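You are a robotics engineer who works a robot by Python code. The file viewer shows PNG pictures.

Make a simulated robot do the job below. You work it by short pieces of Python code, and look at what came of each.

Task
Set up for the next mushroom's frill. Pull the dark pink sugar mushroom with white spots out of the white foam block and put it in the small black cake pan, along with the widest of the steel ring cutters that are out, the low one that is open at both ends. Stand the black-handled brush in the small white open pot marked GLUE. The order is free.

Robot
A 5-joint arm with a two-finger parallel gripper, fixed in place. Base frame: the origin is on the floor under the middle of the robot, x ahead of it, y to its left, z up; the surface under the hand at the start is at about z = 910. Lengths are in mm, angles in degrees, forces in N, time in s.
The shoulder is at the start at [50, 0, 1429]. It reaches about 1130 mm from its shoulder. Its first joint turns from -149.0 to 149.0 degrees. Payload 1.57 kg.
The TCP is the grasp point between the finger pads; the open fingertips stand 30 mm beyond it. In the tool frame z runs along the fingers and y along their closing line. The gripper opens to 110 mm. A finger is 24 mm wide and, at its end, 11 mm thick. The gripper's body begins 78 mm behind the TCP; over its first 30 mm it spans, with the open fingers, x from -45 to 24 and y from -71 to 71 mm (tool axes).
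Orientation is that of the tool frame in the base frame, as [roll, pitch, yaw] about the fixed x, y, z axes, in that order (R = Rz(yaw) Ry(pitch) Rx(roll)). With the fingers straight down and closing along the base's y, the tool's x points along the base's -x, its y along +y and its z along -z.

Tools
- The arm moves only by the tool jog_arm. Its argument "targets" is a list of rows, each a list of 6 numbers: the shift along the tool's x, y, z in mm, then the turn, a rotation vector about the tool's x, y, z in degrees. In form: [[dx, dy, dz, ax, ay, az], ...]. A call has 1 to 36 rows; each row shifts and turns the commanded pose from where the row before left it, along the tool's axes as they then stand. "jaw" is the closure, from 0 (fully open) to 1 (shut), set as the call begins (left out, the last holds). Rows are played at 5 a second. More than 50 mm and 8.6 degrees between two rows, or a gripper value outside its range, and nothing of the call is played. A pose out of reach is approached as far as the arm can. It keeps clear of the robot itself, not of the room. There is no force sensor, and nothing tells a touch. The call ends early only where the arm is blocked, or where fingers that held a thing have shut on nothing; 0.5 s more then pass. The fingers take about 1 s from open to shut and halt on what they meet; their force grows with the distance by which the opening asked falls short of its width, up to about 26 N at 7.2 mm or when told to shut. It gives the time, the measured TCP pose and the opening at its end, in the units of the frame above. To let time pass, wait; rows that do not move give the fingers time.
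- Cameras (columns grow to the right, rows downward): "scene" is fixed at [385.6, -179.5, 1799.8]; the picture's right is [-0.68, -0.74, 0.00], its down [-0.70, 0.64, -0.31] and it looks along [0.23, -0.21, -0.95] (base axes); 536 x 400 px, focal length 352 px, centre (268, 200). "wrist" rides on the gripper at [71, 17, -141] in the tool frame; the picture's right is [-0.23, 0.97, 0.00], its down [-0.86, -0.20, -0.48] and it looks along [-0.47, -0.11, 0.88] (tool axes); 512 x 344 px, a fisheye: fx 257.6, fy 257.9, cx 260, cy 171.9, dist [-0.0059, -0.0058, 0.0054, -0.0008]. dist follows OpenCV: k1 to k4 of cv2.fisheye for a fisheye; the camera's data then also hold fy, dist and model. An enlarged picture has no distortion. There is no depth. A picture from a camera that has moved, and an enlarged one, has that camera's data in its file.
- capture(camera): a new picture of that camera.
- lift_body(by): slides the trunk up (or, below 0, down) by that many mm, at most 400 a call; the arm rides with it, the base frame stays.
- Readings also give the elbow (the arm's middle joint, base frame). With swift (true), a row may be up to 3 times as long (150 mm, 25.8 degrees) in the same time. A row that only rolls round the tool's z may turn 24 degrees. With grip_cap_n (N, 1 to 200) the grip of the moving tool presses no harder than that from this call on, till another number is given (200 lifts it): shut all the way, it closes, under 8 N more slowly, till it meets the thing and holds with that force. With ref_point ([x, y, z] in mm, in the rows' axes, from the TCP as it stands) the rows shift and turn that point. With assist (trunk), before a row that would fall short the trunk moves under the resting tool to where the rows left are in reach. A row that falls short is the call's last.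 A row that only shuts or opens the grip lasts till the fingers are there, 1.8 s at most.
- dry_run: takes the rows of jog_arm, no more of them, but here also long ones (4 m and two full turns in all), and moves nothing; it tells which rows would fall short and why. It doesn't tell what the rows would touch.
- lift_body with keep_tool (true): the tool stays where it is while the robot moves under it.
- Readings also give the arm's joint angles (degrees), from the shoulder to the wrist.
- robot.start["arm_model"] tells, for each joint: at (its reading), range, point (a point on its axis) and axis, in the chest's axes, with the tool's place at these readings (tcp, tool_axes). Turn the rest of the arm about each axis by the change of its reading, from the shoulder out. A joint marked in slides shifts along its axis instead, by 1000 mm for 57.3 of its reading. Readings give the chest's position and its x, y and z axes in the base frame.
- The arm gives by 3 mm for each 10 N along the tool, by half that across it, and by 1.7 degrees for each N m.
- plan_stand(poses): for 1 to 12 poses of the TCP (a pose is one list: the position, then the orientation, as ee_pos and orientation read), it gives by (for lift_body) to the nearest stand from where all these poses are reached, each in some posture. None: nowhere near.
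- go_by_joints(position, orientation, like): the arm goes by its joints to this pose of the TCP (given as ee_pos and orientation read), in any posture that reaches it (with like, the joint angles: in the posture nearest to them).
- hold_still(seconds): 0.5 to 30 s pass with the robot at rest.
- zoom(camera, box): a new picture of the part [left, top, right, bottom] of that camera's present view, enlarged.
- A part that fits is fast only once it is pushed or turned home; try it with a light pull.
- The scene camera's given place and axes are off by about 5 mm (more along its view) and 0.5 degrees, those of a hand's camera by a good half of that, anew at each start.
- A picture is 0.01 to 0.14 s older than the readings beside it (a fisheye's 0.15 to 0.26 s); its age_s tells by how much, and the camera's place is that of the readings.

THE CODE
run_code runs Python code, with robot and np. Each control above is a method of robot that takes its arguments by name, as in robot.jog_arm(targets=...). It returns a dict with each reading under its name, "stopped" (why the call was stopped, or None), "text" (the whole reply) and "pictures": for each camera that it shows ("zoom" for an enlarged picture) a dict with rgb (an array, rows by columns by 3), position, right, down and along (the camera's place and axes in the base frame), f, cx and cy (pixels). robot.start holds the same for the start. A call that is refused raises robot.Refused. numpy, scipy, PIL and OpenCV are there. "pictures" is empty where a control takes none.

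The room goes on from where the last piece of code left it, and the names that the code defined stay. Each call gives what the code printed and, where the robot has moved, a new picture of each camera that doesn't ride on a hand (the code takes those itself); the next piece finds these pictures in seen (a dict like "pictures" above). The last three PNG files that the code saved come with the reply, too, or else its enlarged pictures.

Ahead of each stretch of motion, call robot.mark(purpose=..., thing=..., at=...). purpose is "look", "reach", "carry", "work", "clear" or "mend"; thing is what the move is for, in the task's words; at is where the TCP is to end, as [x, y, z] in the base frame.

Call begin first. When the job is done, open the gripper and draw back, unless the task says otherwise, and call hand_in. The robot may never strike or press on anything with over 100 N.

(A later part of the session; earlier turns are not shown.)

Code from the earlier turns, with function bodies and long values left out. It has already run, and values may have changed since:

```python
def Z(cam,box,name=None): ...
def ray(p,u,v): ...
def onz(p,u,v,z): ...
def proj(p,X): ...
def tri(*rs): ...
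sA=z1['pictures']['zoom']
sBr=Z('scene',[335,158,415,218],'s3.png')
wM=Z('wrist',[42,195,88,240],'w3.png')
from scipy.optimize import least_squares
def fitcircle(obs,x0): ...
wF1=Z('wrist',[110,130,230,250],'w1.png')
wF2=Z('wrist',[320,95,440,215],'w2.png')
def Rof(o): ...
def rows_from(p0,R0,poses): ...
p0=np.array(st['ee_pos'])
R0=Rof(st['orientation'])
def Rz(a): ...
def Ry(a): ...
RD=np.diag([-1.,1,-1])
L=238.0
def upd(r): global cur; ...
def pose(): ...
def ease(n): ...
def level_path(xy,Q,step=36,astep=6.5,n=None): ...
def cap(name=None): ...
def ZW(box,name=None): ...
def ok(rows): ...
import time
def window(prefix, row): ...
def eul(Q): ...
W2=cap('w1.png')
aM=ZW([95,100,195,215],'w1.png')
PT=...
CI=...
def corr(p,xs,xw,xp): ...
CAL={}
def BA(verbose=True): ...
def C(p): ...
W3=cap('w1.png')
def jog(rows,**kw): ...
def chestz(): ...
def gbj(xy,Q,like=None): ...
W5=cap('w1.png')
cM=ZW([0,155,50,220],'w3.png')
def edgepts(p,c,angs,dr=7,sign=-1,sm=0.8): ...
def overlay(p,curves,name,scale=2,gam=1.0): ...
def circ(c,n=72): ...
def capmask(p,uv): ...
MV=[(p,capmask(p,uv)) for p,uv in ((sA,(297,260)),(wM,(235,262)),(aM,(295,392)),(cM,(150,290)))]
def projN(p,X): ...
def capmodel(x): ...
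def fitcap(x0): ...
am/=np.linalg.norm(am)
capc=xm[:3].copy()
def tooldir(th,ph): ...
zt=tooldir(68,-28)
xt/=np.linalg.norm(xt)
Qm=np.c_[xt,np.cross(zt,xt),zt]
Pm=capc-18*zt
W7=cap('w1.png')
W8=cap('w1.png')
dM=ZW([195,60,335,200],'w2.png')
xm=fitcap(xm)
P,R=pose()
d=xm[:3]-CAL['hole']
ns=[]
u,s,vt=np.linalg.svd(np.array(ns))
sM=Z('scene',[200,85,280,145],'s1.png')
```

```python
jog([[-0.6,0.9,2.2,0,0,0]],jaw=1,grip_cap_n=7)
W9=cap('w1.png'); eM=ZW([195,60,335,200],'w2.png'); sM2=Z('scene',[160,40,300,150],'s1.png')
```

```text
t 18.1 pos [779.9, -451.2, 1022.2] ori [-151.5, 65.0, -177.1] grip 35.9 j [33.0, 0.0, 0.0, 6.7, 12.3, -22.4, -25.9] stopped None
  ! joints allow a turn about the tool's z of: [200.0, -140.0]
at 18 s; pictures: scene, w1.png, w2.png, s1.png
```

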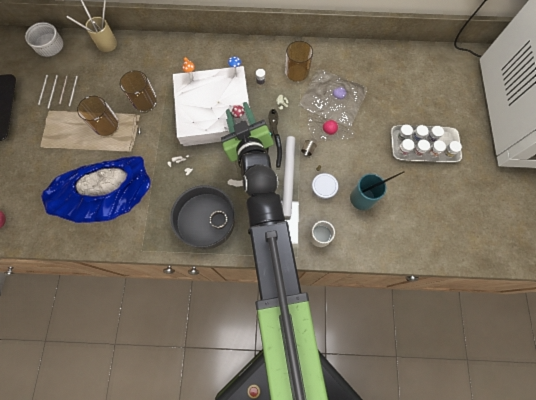

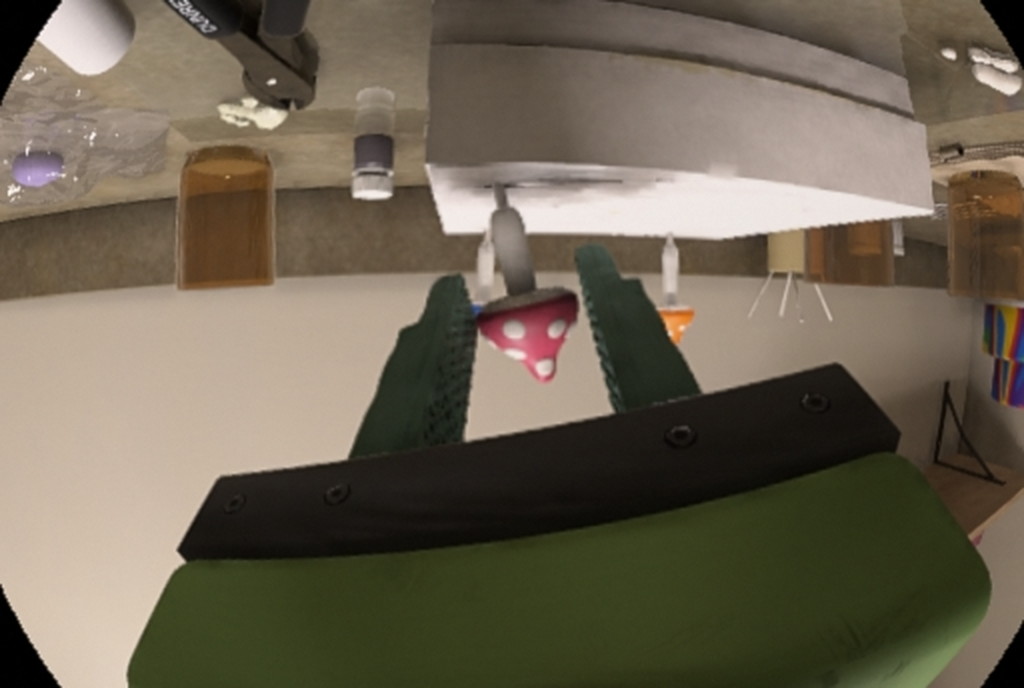

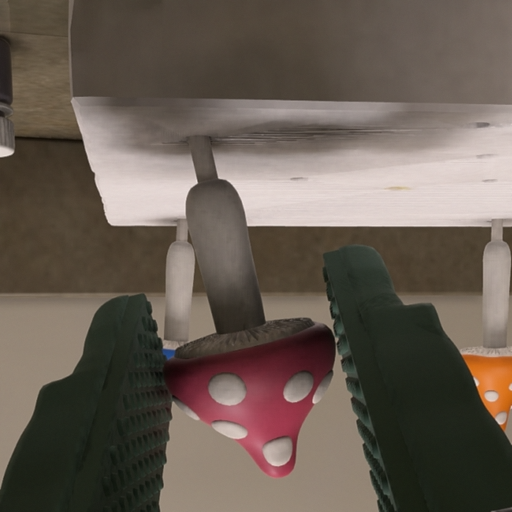

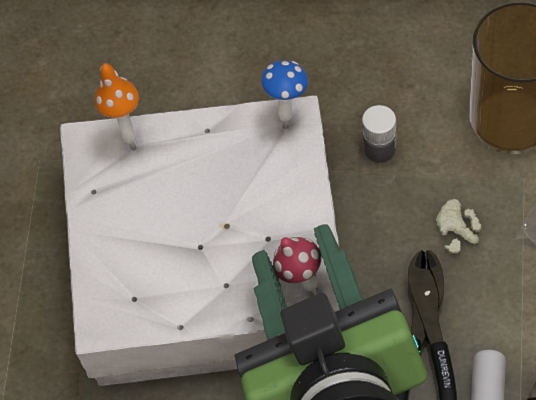

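```python
robot.mark(purpose='work',thing='dark pink sugar mushroom',at=[785,-445,1062])
upd(robot.lift_body(by=12))
def shift(dx,dy,**kw):
    P,R=pose(); d=R.T@np.array([dx,dy,0.]); return jog([[*d,0,0,0]],**kw)
shift(2.2,2.8)
fM=ZW([195,60,335,200],'w2.png'); sM3=Z('scene',[160,40,300,150],'s1.png')
```

```text
t 19.2 pos [778.7, -451.3, 1033.8] ori [-151.4, 64.8, -177.0] grip 34.2 j [33.0, 0.0, 0.0, 6.7, 12.4, -22.4, -25.9] stopped None
t 19.9 pos [781.4, -449.1, 1035.4] ori [-151.3, 64.9, -177.0] grip 33.0 j [32.7, 0.0, 0.0, 6.8, 11.5, -22.3, -25.1] stopped None
  ! joints allow a turn about the tool's z of: [200.0, -150.0]
at 20 s; pictures: scene, w2.png, s1.png
```

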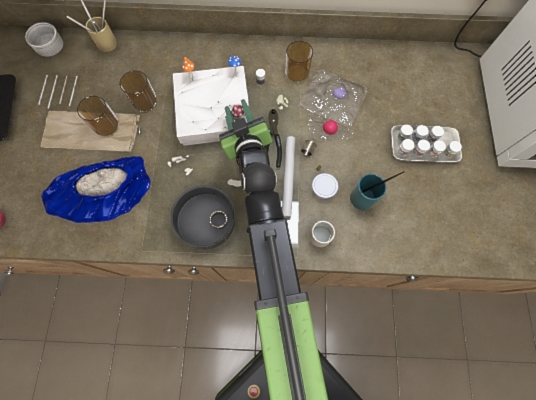

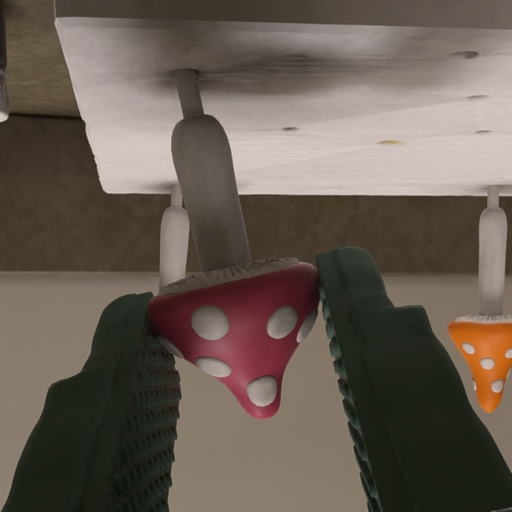

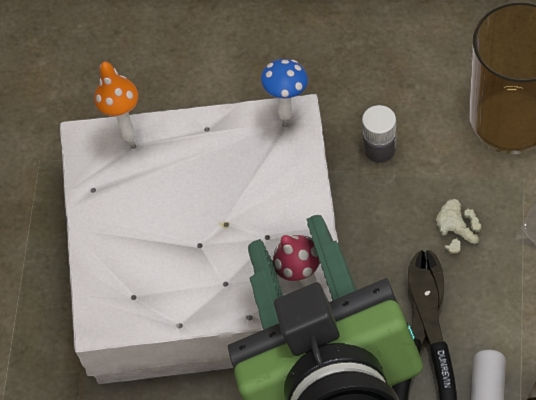

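```python
robot.mark(purpose='mend',thing='dark pink sugar mushroom',at=[780,-452,1020])
jog([[0,0,0,0,0,0]],jaw=0.58)
upd(robot.lift_body(by=-15))
time.sleep(0.6)
gM=ZW([195,60,335,200],'w2.png'); sM4=Z('scene',[200,85,280,145],'s1.png')
```

```text
t 20.4 pos [781.4, -449.0, 1035.3] ori [-151.3, 64.9, -177.0] grip 45.9 j [32.7, 0.0, 0.0, 6.8, 11.5, -22.3, -25.1] stopped None
  ! joints allow a turn about the tool's z of: [200.0, -150.0]
t 21.2 pos [781.1, -448.1, 1019.7] ori [-151.4, 64.9, -177.0] grip 45.9 j [32.7, 0.0, 0.0, 6.7, 11.5, -22.4, -25.1] stopped None
at 21 s; pictures: scene, w2.png, s1.png
```

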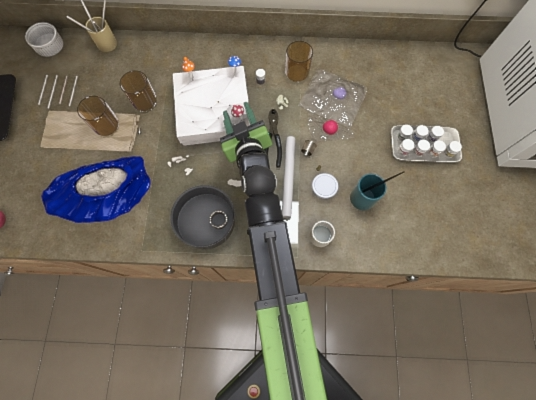

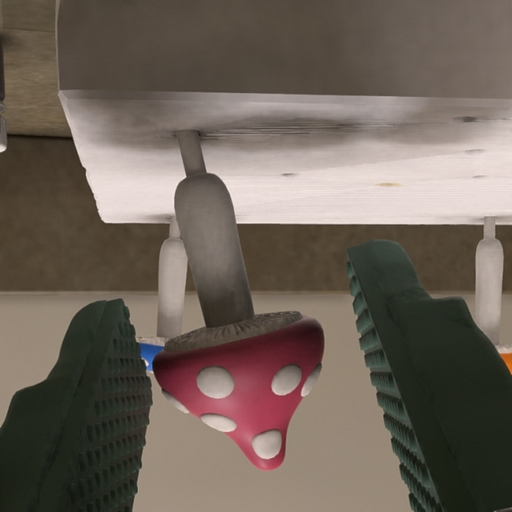

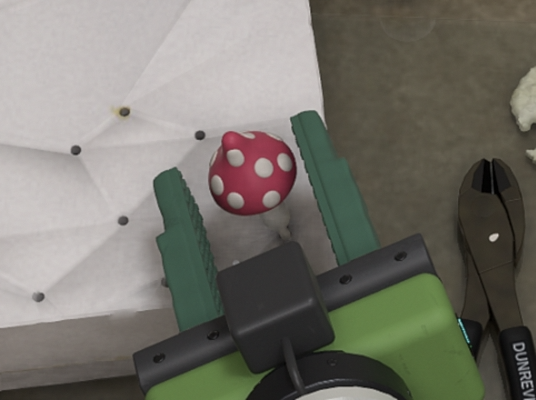

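```python
jog([[0.4,-2.4,0,0,0,0]]+[[0,0,0,0,0,0]]*4,jaw=1,grip_cap_n=12)
hM=ZW([195,60,335,200],'w2.png'); sM5=Z('scene',[200,85,280,145],'s1.png')
```

```text
t 22.4 pos [781.0, -450.8, 1018.2] ori [-151.4, 65.0, -177.0] grip 32.4 j [32.9, 0.0, 0.0, 6.8, 11.8, -22.4, -25.4] stopped None
  ! joints allow a turn about the tool's z of: [200.0, -140.0]
at 22 s; pictures: scene, w2.png, s1.png
```

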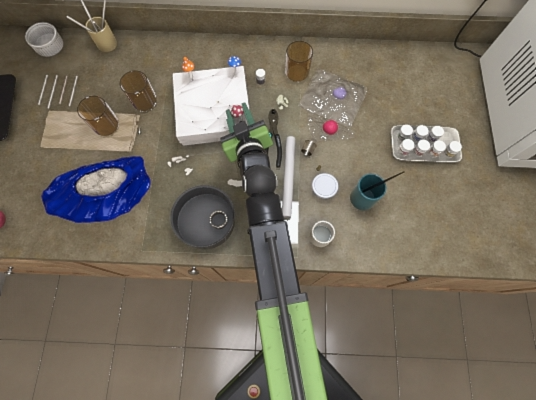

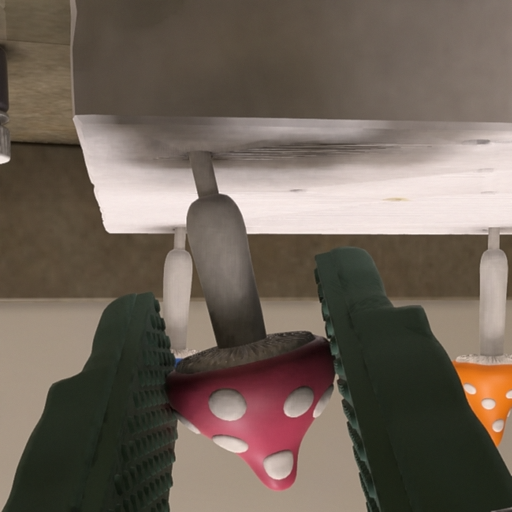

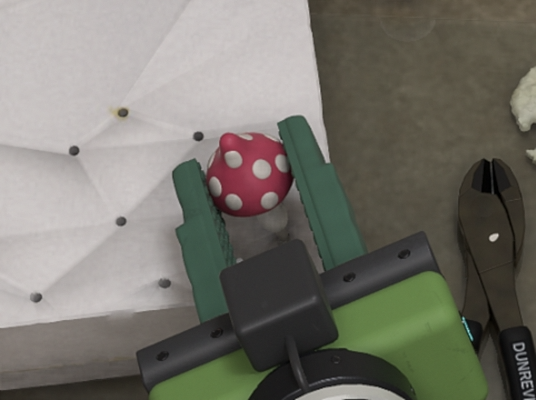

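```python
robot.mark(purpose='work',thing='dark pink sugar mushroom',at=[786,-445,1060])
upd(robot.lift_body(by=10))
shift(2.0,2.7)
iM=ZW([180,30,350,200],'w2.png'); sM6=Z('scene',[160,40,300,150],'s1.png')
```

```text
t 23.1 pos [780.7, -449.9, 1029.4] ori [-151.7, 64.9, -177.1] grip 32.4 j [32.9, 0.0, 0.0, 6.8, 11.9, -22.5, -25.4] stopped None
t 23.8 pos [782.6, -447.5, 1029.8] ori [-151.4, 64.9, -176.8] grip 32.4 j [32.6, 0.0, 0.0, 6.8, 11.0, -22.3, -24.6] stopped None
  ! joints allow a turn about the tool's z of: [190.0, -150.0]
at 24 s; pictures: scene, w2.png, s1.png
```

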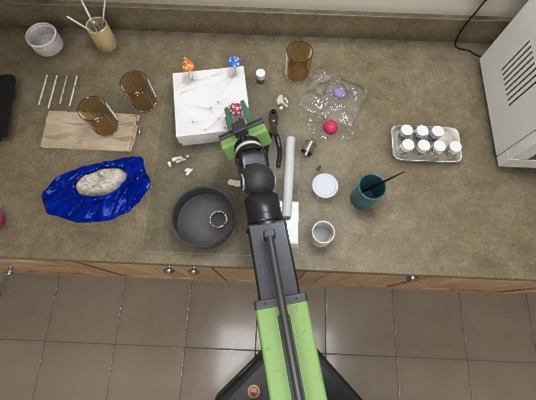

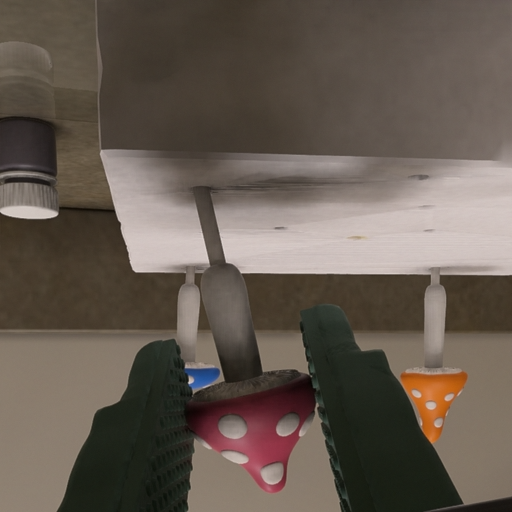

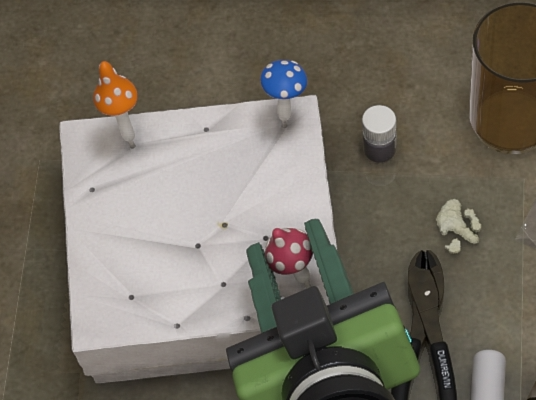

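```python
upd(robot.lift_body(by=16))
jM=ZW([170,10,360,200],'w2.png'); sM7=Z('scene',[160,40,300,150],'s1.png')
```

```text
t 24.6 pos [783.8, -448.2, 1045.3] ori [-151.5, 64.8, -177.1] grip 32.4 j [32.6, 0.0, 0.0, 6.8, 11.1, -22.4, -24.6] stopped None
at 25 s; pictures: scene, w2.png, s1.png
```

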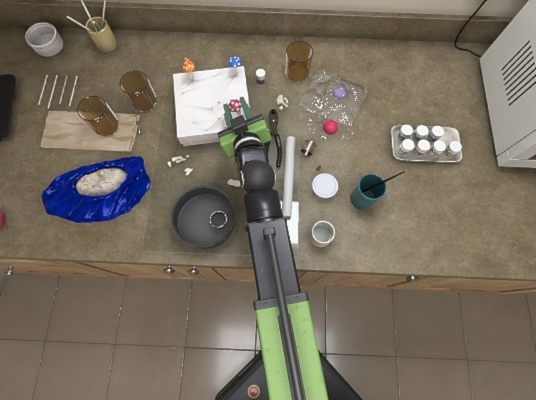

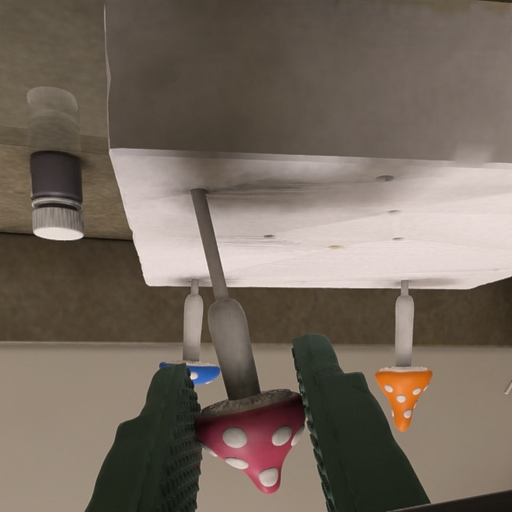

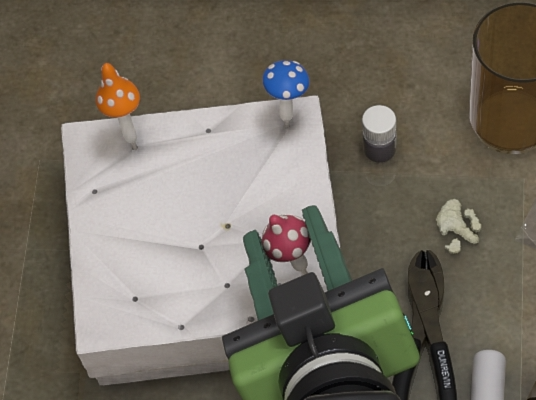

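```python
upd(robot.lift_body(by=35))
kM=ZW([170,10,360,200],'w2.png'); sM8=Z('scene',[160,40,300,150],'s1.png')
```

```text
t 25.6 pos [783.2, -447.5, 1081.3] ori [-151.5, 64.8, -177.1] grip 32.4 j [32.5, 0.0, 0.0, 6.8, 11.1, -22.4, -24.6] stopped None
at 26 s; pictures: scene, w2.png, s1.png
```

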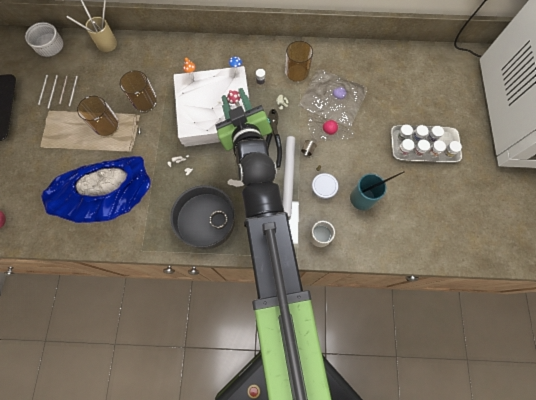

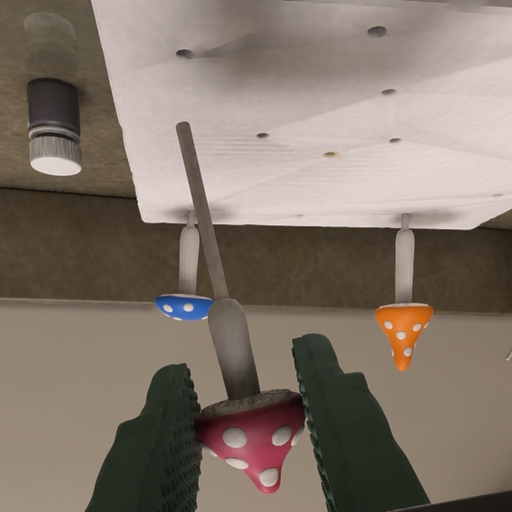

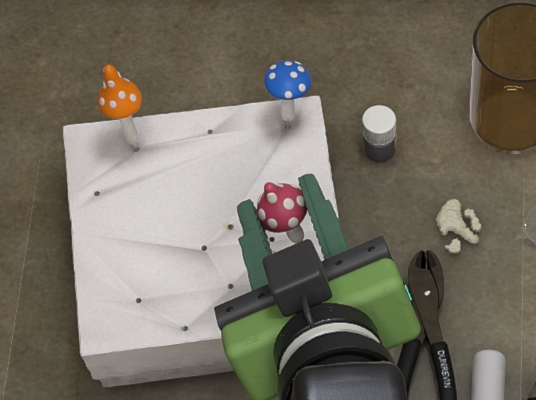

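```python
# allow for stale pictures right after a move: looser pose priors along the last motion
import inspect
SIG={tuple(np.round(dM['pose'][0],2)):np.array([.6,.6,5,.12,.12,.12]),tuple(np.round(W3['pose'][0],2)):np.array([.6,.6,5,.12,.12,.12]),
     tuple(np.round(W5['pose'][0],2)):np.array([1.2,2.5,.6,.12,.12,.12]),tuple(np.round(W2['pose'][0],2)):np.array([1.5,2,.6,.12,.12,.3])}
def BA(verbose=True):
    pics={}
    for o in PT.values():
        for p,u,v in o: pics[id(p)]=p
    for o,_ in CI.values():
        for p,_2 in o: pics[id(p)]=p
    keys=sorted({tuple(np.round(p['pose'][0],2)) for p in pics.values() if 'pose' in p})
    x0=[np.zeros(12+6*len(keys))]+[tri(*[ray(*o) for o in ob])[0] for ob in PT.values()]+[np.array(c[1],float) for c in CI.values()]
    x0=np.concatenate(x0); n0=12+6*len(keys)
    def res(x,show=False):
        xs,xw=x[:6],x[6:12]; xp={k:x[12+6*i:18+6*i] for i,k in enumerate(keys)}
        C={i:corr(p,xs,xw,xp) for i,p in pics.items()}
        r=[xs/np.array([5,5,8,.5,.5,.5]),xw/np.array([2.5,2.5,3.5,.3,.3,.3])]+[e/SIG.get(k,np.array([.7,.7,.7,.12,.12,.12])) for k,e in xp.items()]
        i=n0
        for nm,ob in PT.items():
            X=x[i:i+3];i+=3;es=[]
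            for p,u,v in ob:
                o,d=ray(C[id(p)],u,v); e=np.cross(X-o,d); r.append(e/0.5); es.append(round(float(np.linalg.norm(e)),1))
            if show: CAL[nm]=X; verbose and print(nm,X,es)
        for nm,(ob,_) in CI.items():
            c=x[i:i+4];i+=4;es=[]
            for p,pts in ob:
                for u,v in pts:
                    P=onz(C[id(p)],u,v,c[2]); es.append(np.hypot(*(P[:2]-c[:2]))-c[3])
            r.append(np.array(es)/0.7)
            if show: CAL[nm]=c; verbose and print(nm,c,np.array(es))
        T=[R0.T@(onz(corr(p,xs,xw,{}),*uv,p0[2]-30)-p0) for p,uv in ((wF1,(346,94)),(wF1,(385,190)),(wF2,(61,139)),(wF2,(67,233)))]
        r.append(np.mean(T,0)[:2]/0.6)
        if show: CAL.update(xs=xs,xw=xw,xp=xp); print('xs',xs.round(2).tolist(),'xw',xw.round(2).tolist(),[e.round(1).tolist() for e in xp.values()])
        return np.concatenate(r)
    s=least_squares(res,x0,loss='soft_l1',f_scale=2); res(s.x,True)
BA(False); print({k:CAL[k] for k in ('hole','floor','pan','pot','matc','thing','cut')})
P,R=pose()
MV=[(kM,capmask(kM,(255,435))),(sM8,capmask(sM8,(283,208)))]
x0=xm.copy(); dd=np.array([4,3,62]); x0[:3]+=dd; x0[8:11]+=dd
xh=fitcap(x0); ct=R.T@(xh[:3]-P); print('cap tool',ct,'nub',R.T@(xh[8:11]-P))
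at=Qm.T@am; print(at)
o,d=ray(C(kM),183,123); X,e=tri((o,d),(xh[:3],R@at)); tipt=R.T@(X-P); print('tip',tipt,e,np.linalg.norm(tipt-ct))
sPan=Z('scene',[160,180,250,250],'s1.png')
```

```text
xs [-2.87, 2.11, 6.78, -0.07, 0.56, -0.02] xw [-0.05, -2.72, 0.55, -0.24, -0.04, -0.11] [[0.4, 0.3, 3.1, -0.0, -0.0, -0.0], [1.0, 1.4, 0.2, 0.1, -0.2, -0.2], [-0.4, -4.1, -0.3, -0.1, 0.1, -0.0], [0.0, 0.0, -0.1, 0.0, -0.0, 0.1], [-0.5, -0.3, 5.2, 0.0, 0.0, -0.0]]
{'hole': array([ 786.5, -464.7,  974.8]), 'floor': array([ 656.8, -218.6,  919. ,   73.3]), 'pan': array([ 656.4, -219. ,  969.9,   77.9]), 'pot': array([ 426.8, -410.3,  965.4,   28. ]), 'matc': array([ 427.1, -329.4,  914.1]), 'thing': array([ 564.5, -543.9,  912.4]), 'cut': array([ 589.4, -366.1,  939.7,   20.7])}
[796.25, -453.1, 1083.2, -0.26, 0.36, 14.21, 12.61, -1.36, 802.42, -449.95, 1101.22, 3.65] 0.4004481293888001
cap tool [-7.1 -0.4 12.4] nub [-26.1   1.2   9.3]
[-0.9 -0.  -0.3]
tip [75.8 -0.5 39.8] [0.1, 0.1] 87.40546058004274
at 26 s; pictures: s1.png
```

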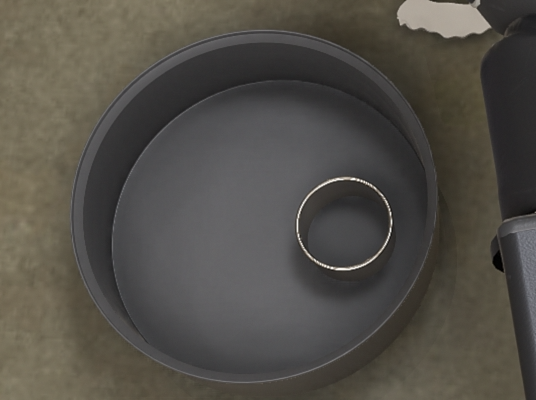

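```python
MV=[(p,capmask(p,uv)) for p,uv in ((sA,(297,260)),(wM,(235,262)),(aM,(295,392)),(cM,(150,290)),(dM,(265,360)))]
xm=fitcap(xm)
Pg,Rg=hM['pose']; Pg=np.array([780.8,-450.4,1019.3])
bs=onz(C(sM5),198,136,975)-onz(C(sM),202,138,975); print(bs)
ct=Rg.T@(xm[:3]+bs-Pg); nt=Rg.T@(xm[8:11]+bs-Pg); print(ct,nt)
print(proj(C(kM),P+R@ct),proj(C(kM),P+R@nt),proj(C(sM8),P+R@nt))
a_=Rg.T@(xm[:3]-CAL['hole']); a_/=np.linalg.norm(a_); print(a_.round(3).tolist())
X,e=tri(ray(C(kM),183,123),(P+R@ct,R@a_)); tipt=R.T@(X-P); print(tipt,e,np.linalg.norm(tipt-ct))
cutp=onz(C(sPan),344,223.5,944.5); print('cutter',cutp,'pan',onz(C(sPan),255.5,206.5,970))
```

```text
[792.65, -457.94, 1017.54, 0.13, 0.2, 17.17, 13.35, 1.53, 798.2, -454.3, 1038.32, 4.11] 0.4758691409091323
[1.8 0.6 0. ]
[-4.  -0.6 14.9] [-25.3   0.6  10.1]
[246.6 414. ] [265.3 478.9] [269.8 187.5]
[-0.949, -0.005, -0.315]
[75.9 -0.4 41.4] [0.3, 0.3] 84.20006857998705
cutter [ 630.6 -243.2  944.5] pan [ 654.7 -218.1  970. ]
at 26 s; pictures: none, as the robot has not moved
```

```python
panc=np.array([656,-218.5]); cutc=np.array([631,-243.7])
def clear(psi,c):
    ex=np.array([np.cos(np.radians(psi)),np.sin(np.radians(psi))]); ey=np.array([-ex[1],ex[0]])
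    fw=min(73.3-np.linalg.norm(c+ex*a+ey*b-panc) for a in (-16,18) for b in (-41,41))
    q=cutc-c; a,b=q@ex,q@ey
    fc=np.hypot(max(a-18,-12-a,0),max(abs(b)-37,0))-21.5
    tw=73.3-np.linalg.norm(c+ex*83-panc)-2; nw=73.3-np.linalg.norm(c-ex*26-panc)
    sc=np.hypot(max(a-83,-a,0),b)-21.5-5
    return np.array([fw,fc,tw,nw,sc])
for psi in range(130,200,10):
    best=max(((clear(psi,panc+[dx,dy]).min(),dx,dy) for dx in range(-40,41,2) for dy in range(-40,41,2)))
    print(psi,best,clear(psi,panc+best[1:]))
# teal cup
for z in (1000,1010,1020,1030,1040):
    a=onz(C(sBr),251,191,z); print(z,a,np.linalg.norm(onz(C(sBr),158,185,z)-onz(C(sBr),344,197,z))/2,'contact',onz(C(sBr),326,157,z))
print('base',onz(C(sBr),183,270,910),np.linalg.norm(onz(C(sBr),101,268,910)-onz(C(sBr),183,270,910)))
for z in (1060,1080,1100,1120): print(onz(C(sBr),463,93,z))
for z in (940,950,960,970): print(onz(C(sBr),188,223,z))
```

```text
130 (np.float64(0.3640838352085609), 28, -34) [ 0.4  1.3 32.3  3.3  8.4]
140 (np.float64(3.146674459293024), 30, -26) [ 3.8  3.1 28.   7.6  8.2]
150 (np.float64(6.26344801571301), 32, -18) [ 6.3  6.3 25.  10.6  8.2]
160 (np.float64(7.301326549489417), 32, -8) [ 7.3  8.2 21.  14.4  9.2]
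170 (np.float64(7.971580477106521), 28, 2) [ 8.8  8.  15.1 19.6  9.5]
180 (np.float64(8.484878307604788), 24, 10) [ 8.5  9.5 11.5 22.3  8.7]
190 (np.float64(6.607207784424951), 18, 16) [ 8.4 10.   7.5 25.1  6.6]
1000 [ 423.5 -569.4 1000. ] 34.02152387062054 contact [ 413.8 -599.7 1000. ]
1010 [ 423.  -564.5 1010. ] 33.5997261214918 contact [ 413.5 -594.5 1010. ]
1020 [ 422.5 -559.7 1020. ] 33.177928372363134 contact [ 413.1 -589.3 1020. ]
1030 [ 422.  -554.8 1030. ] 32.75613062323441 contact [ 412.7 -584.  1030. ]
1040 [ 421.5 -549.9 1040. ] 32.334332874105726 contact [ 412.3 -578.8 1040. ]
base [ 423.7 -567.7  910. ] 33.03921938050602
[ 395.4 -620.9 1060. ]
[ 395.1 -609.  1080. ]
[ 394.7 -597.1 1100. ]
[ 394.4 -585.3 1120. ]
[ 434.2 -570.3  940. ]
[ 433.6 -565.8  950. ]
[ 433.  -561.3  960. ]
[ 432.4 -556.7  970. ]
at 26 s; pictures: none, as the robot has not moved
```

```python
psi=160
Qp=Rz(psi-180)@RD@Ry(8)
print(Qp.round(3).tolist())
ct=np.array([-3.5,0,15.5])
capT=np.array([688,-226.5,918.7+17+1]); Pp=capT-Qp@ct
print(Pp,'tip',Pp+Qp@np.array([76,0,41.5]),'wrist',Pp-L*Qp[:,2],chestz())
assert Qp[2,0]>0
robot.mark(purpose='carry',thing='dark pink sugar mushroom',at=[float(a) for a in Pp])
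upd(robot.lift_body(by=float(round(1262-chestz()))))
gbj(Pp[:2],Qp,like=[20,0,0,7,0,-98,0])
W10=cap('w1.png'); sPan2=Z('scene',[150,160,270,250],'s1.png')
```

```text
[[-0.931, 0.342, -0.131], [0.339, 0.94, 0.048], [0.139, 0.0, -0.99]]
[ 686.8 -226.1  952.5] tip [ 610.6 -198.3  922. ] wrist [ 717.9 -237.4 1188.2] 1170.1
t 27.1 pos [782.3, -447.8, 1172.6] ori [-151.5, 64.8, -177.0] grip 32.4 j [32.6, 0.0, 0.0, 6.8, 11.2, -22.4, -24.7] stopped None
t 29.2 pos [685.6, -226.5, 1025.7] ori [-179.9, -7.8, 160.0] grip 32.4 j [19.5, 0.0, 0.0, 10.8, 0.0, -97.8, 0.4] stopped None
at 29 s; pictures: scene, w1.png, s1.png
```

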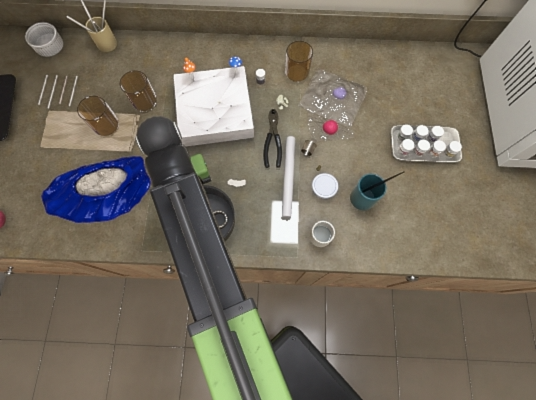

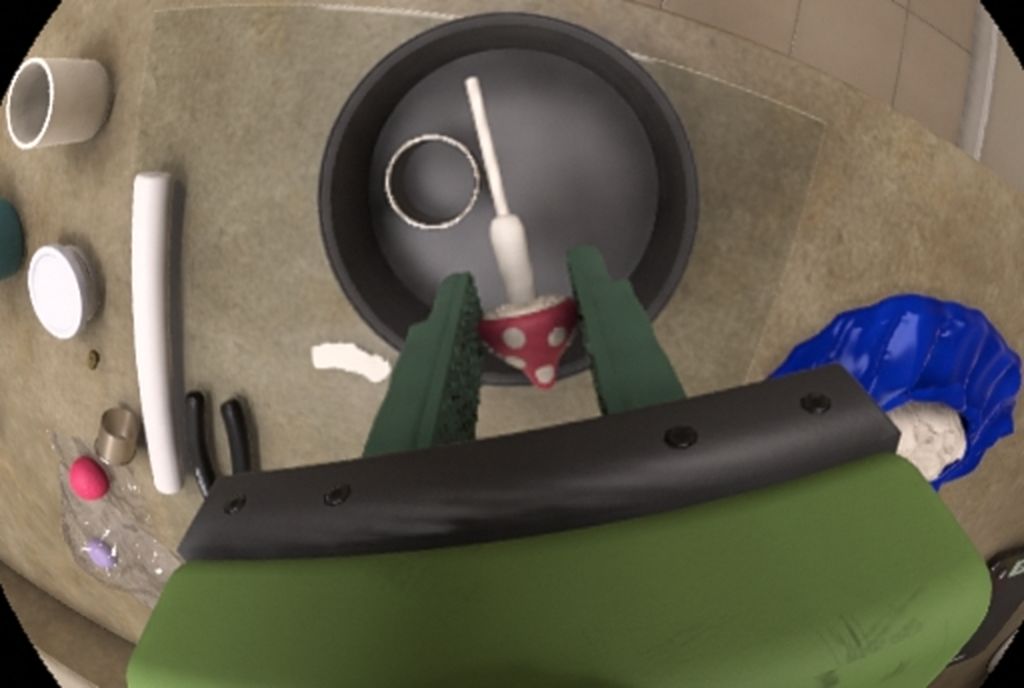

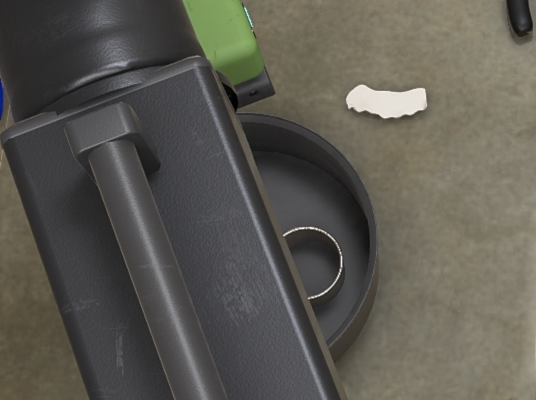

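```python
P,R=pose(); dz=np.array([0,0,-73.5])
lP=ZW([150,0,360,200])
land=[P+dz+R@(ct+(np.array([76,0,41.5])-ct)*t) for t in np.linspace(-0.3,1,40)]
fing=[P+dz+R@np.array([x,s*y,30]) for s in (-1,1) for x in np.linspace(-12,12,7) for y in (22,40)]
overlay(lP,[circ(CAL['pan']),circ(CAL['floor']),land,fing,[P+R@np.array([76,0,41.5])]],'o1.png',gam=0.8)
lPot=ZW([0,15,70,90],'o2.png')
```

```text
at 29 s; pictures: o1.png, o2.png
```

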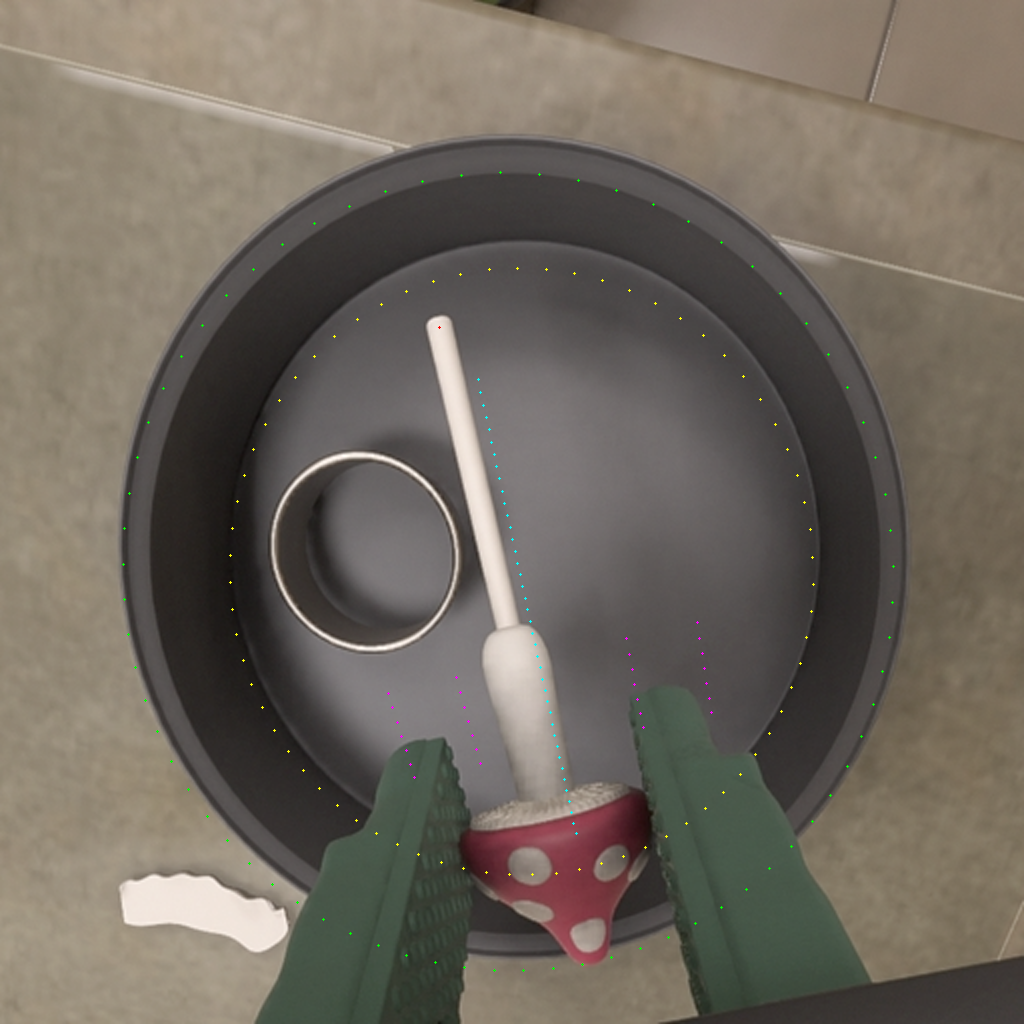

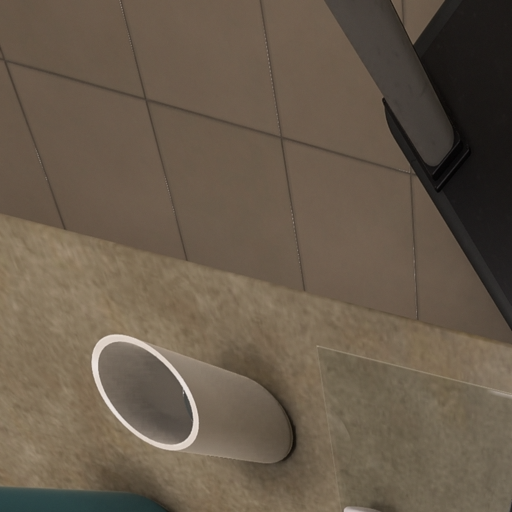

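```python
upd(robot.lift_body(by=-73))
W11=cap('w1.png')
```

```text
t 30.5 pos [685.0, -226.7, 951.1] ori [-179.9, -7.8, 160.1] grip 32.4 j [19.6, 0.0, 0.0, 10.7, 0.1, -97.8, 0.4] stopped None
at 30 s; pictures: scene, w1.png
```

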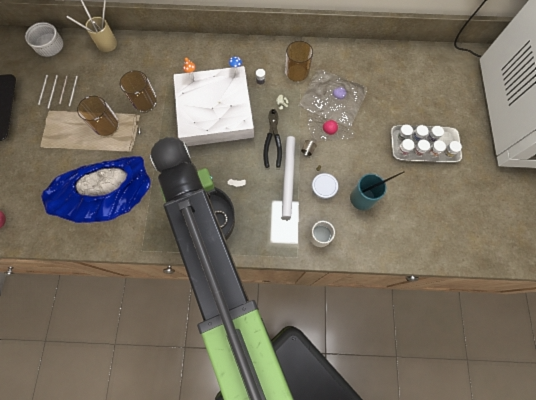

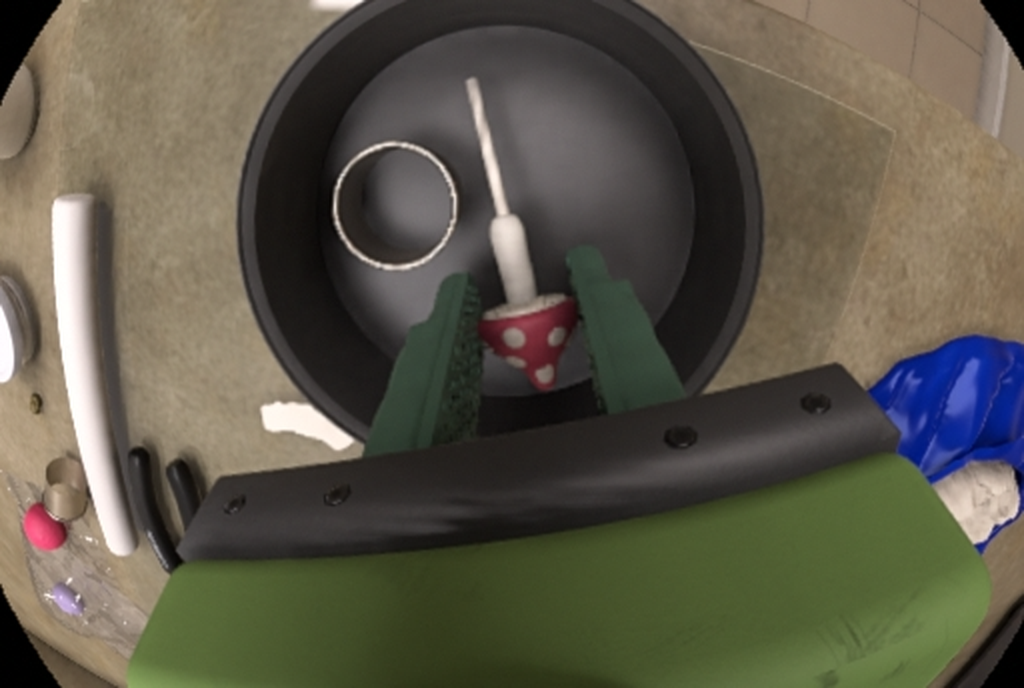

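```python
robot.mark(purpose='clear',thing='dark pink sugar mushroom',at=[686,-226,1110])
jog([[0,0,0,0,0,0]],jaw=0.6)
W12=cap('w1.png')
upd(robot.lift_body(by=158))
W13=cap('w2.png')
```

```text
t 31.0 pos [684.9, -226.8, 951.1] ori [-179.9, -7.8, 160.1] grip 43.5 j [19.6, 0.0, 0.0, 10.7, 0.1, -97.8, 0.4] stopped None
  ! joints allow a turn about the tool's z of: [170.0, -170.0]
t 33.4 pos [686.1, -225.6, 1110.8] ori [179.9, -8.0, 160.1] grip 43.5 j [19.6, 0.0, 0.0, 10.8, 0.1, -98.0, 0.4] stopped None
at 33 s; pictures: scene, w1.png, w2.png
```

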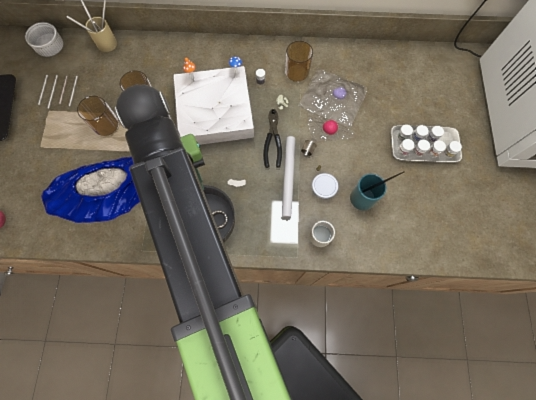

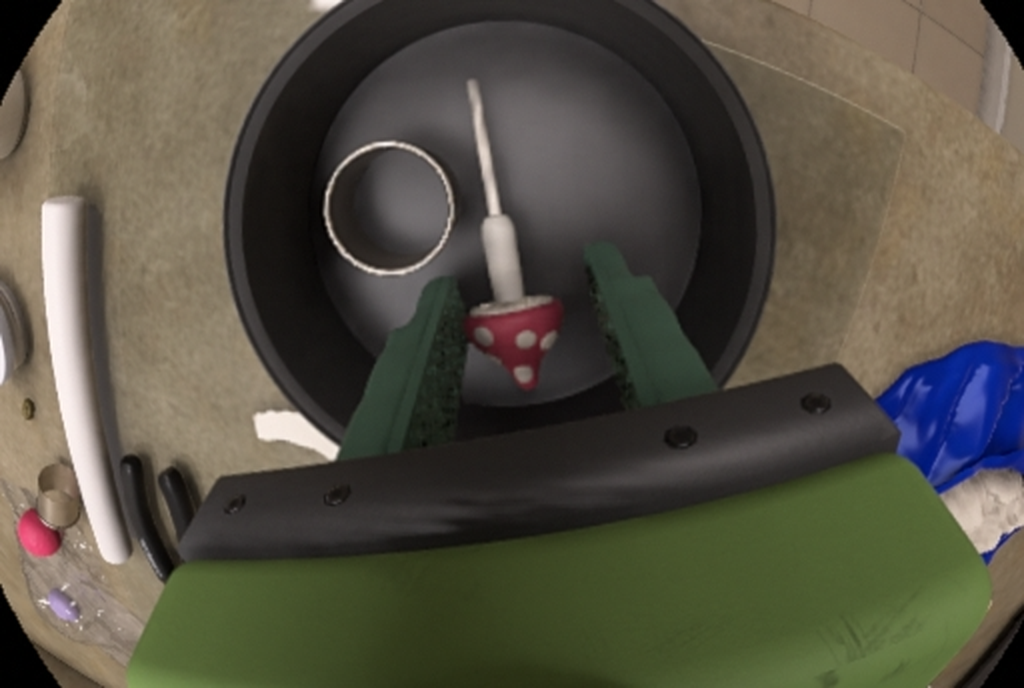

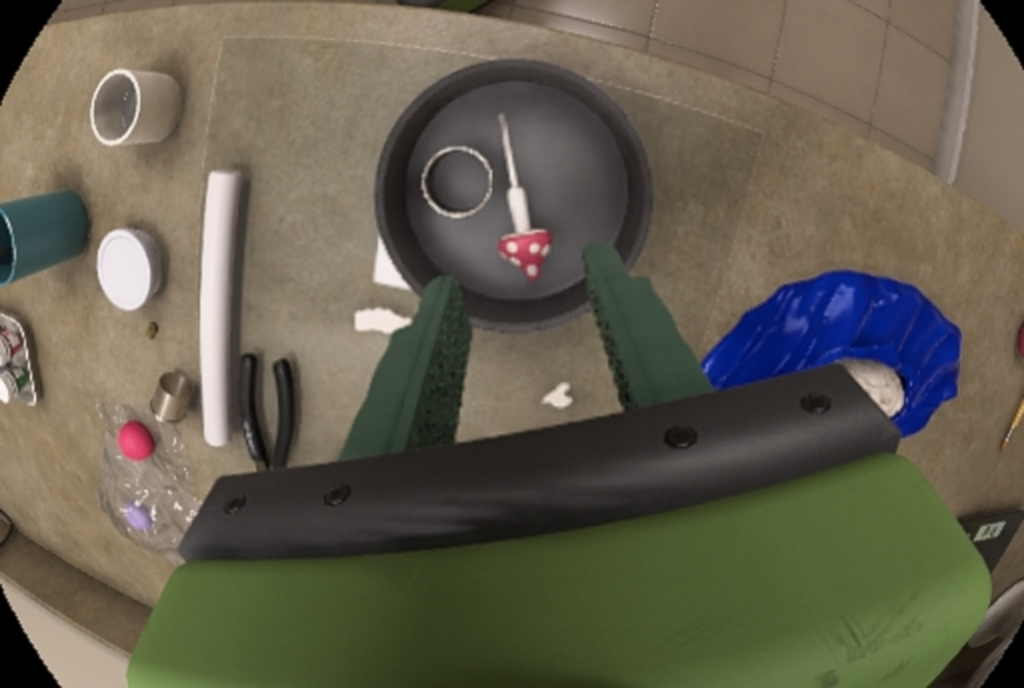

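```python
def Qbr(az,lean): return Rz(az-180)@RD@Ry(lean)
Qb=Qbr(55,15); print(Qb.round(2).tolist())
print(fitcircle([(C(sBr),[(158,185),(344,197),(247,103),(262,279)]),(C(W13),[(7,125),(2,141)])],[423,-568,1003,34]))
robot.mark(purpose='reach',thing='black-handled brush',at=[402,-614,1052])
gbj([448,-572],Qbr(66,14),like=[55,0,0,12,0,-100,55])
W14=cap('w1.png')
```

```text
[[0.55, 0.82, 0.15], [0.79, -0.57, 0.21], [0.26, 0.0, -0.97]]
(array([ 422.7, -563.3, 1012.3,   33.4]), array([ 0.1,  0.1,  1.1, -0.3,  0.5, -1.5]))
t 35.6 pos [446.7, -572.7, 1115.5] ori [179.8, -14.3, 65.7] grip 43.5 j [59.1, 0.0, 0.0, 12.0, 11.9, -98.1, 56.0] stopped None
at 36 s; pictures: scene, w1.png
```

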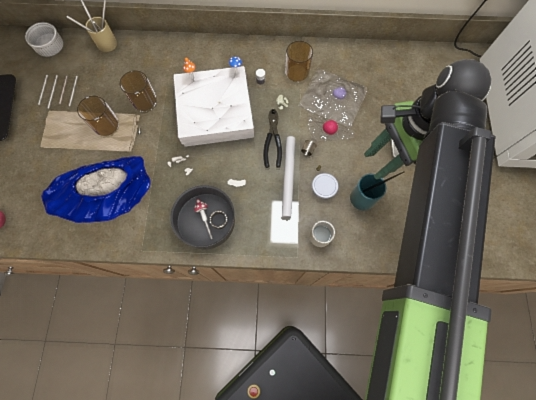

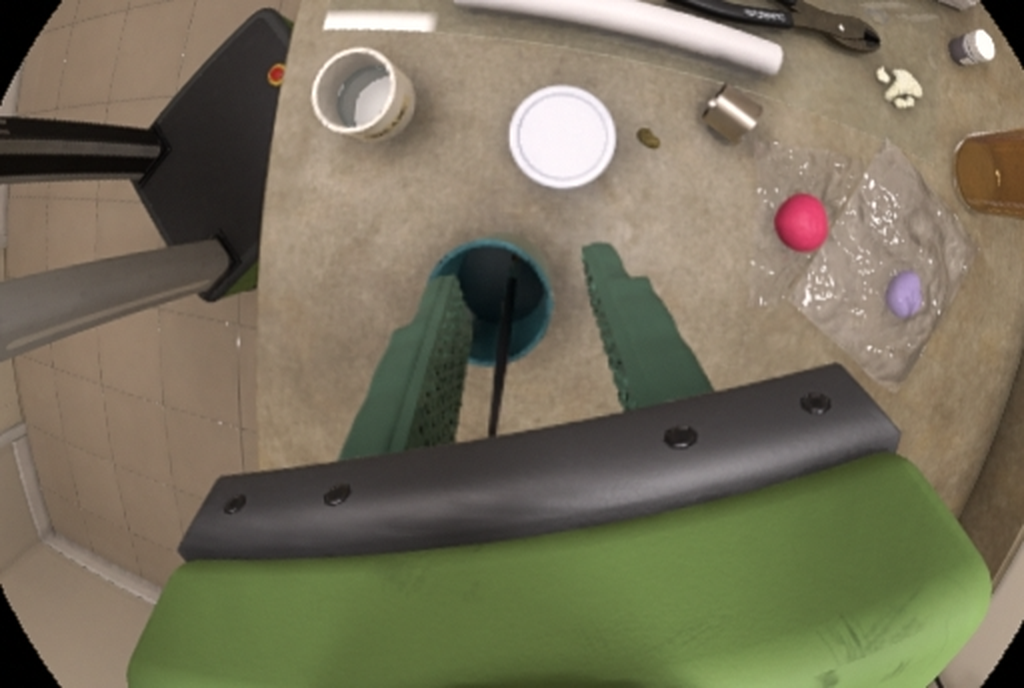

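```python
upd(robot.hold_still(seconds=0.5))
W15=cap()
mP=ZW([148,14,220,82],'w1.png')
mB=ZW([200,110,310,225])
overlay(mB,[],'w2.png',gam=0.55)
sBr2=Z('scene',[335,140,425,218],'s1.png')
```

```text
t 36.1 pos [446.9, -572.5, 1115.3] ori [-180.0, -14.1, 65.8] grip 43.5 j [59.1, 0.0, 0.0, 11.9, 11.7, -98.0, 55.9] stopped None
at 36 s; pictures: scene, w1.png, w2.png, s1.png
```

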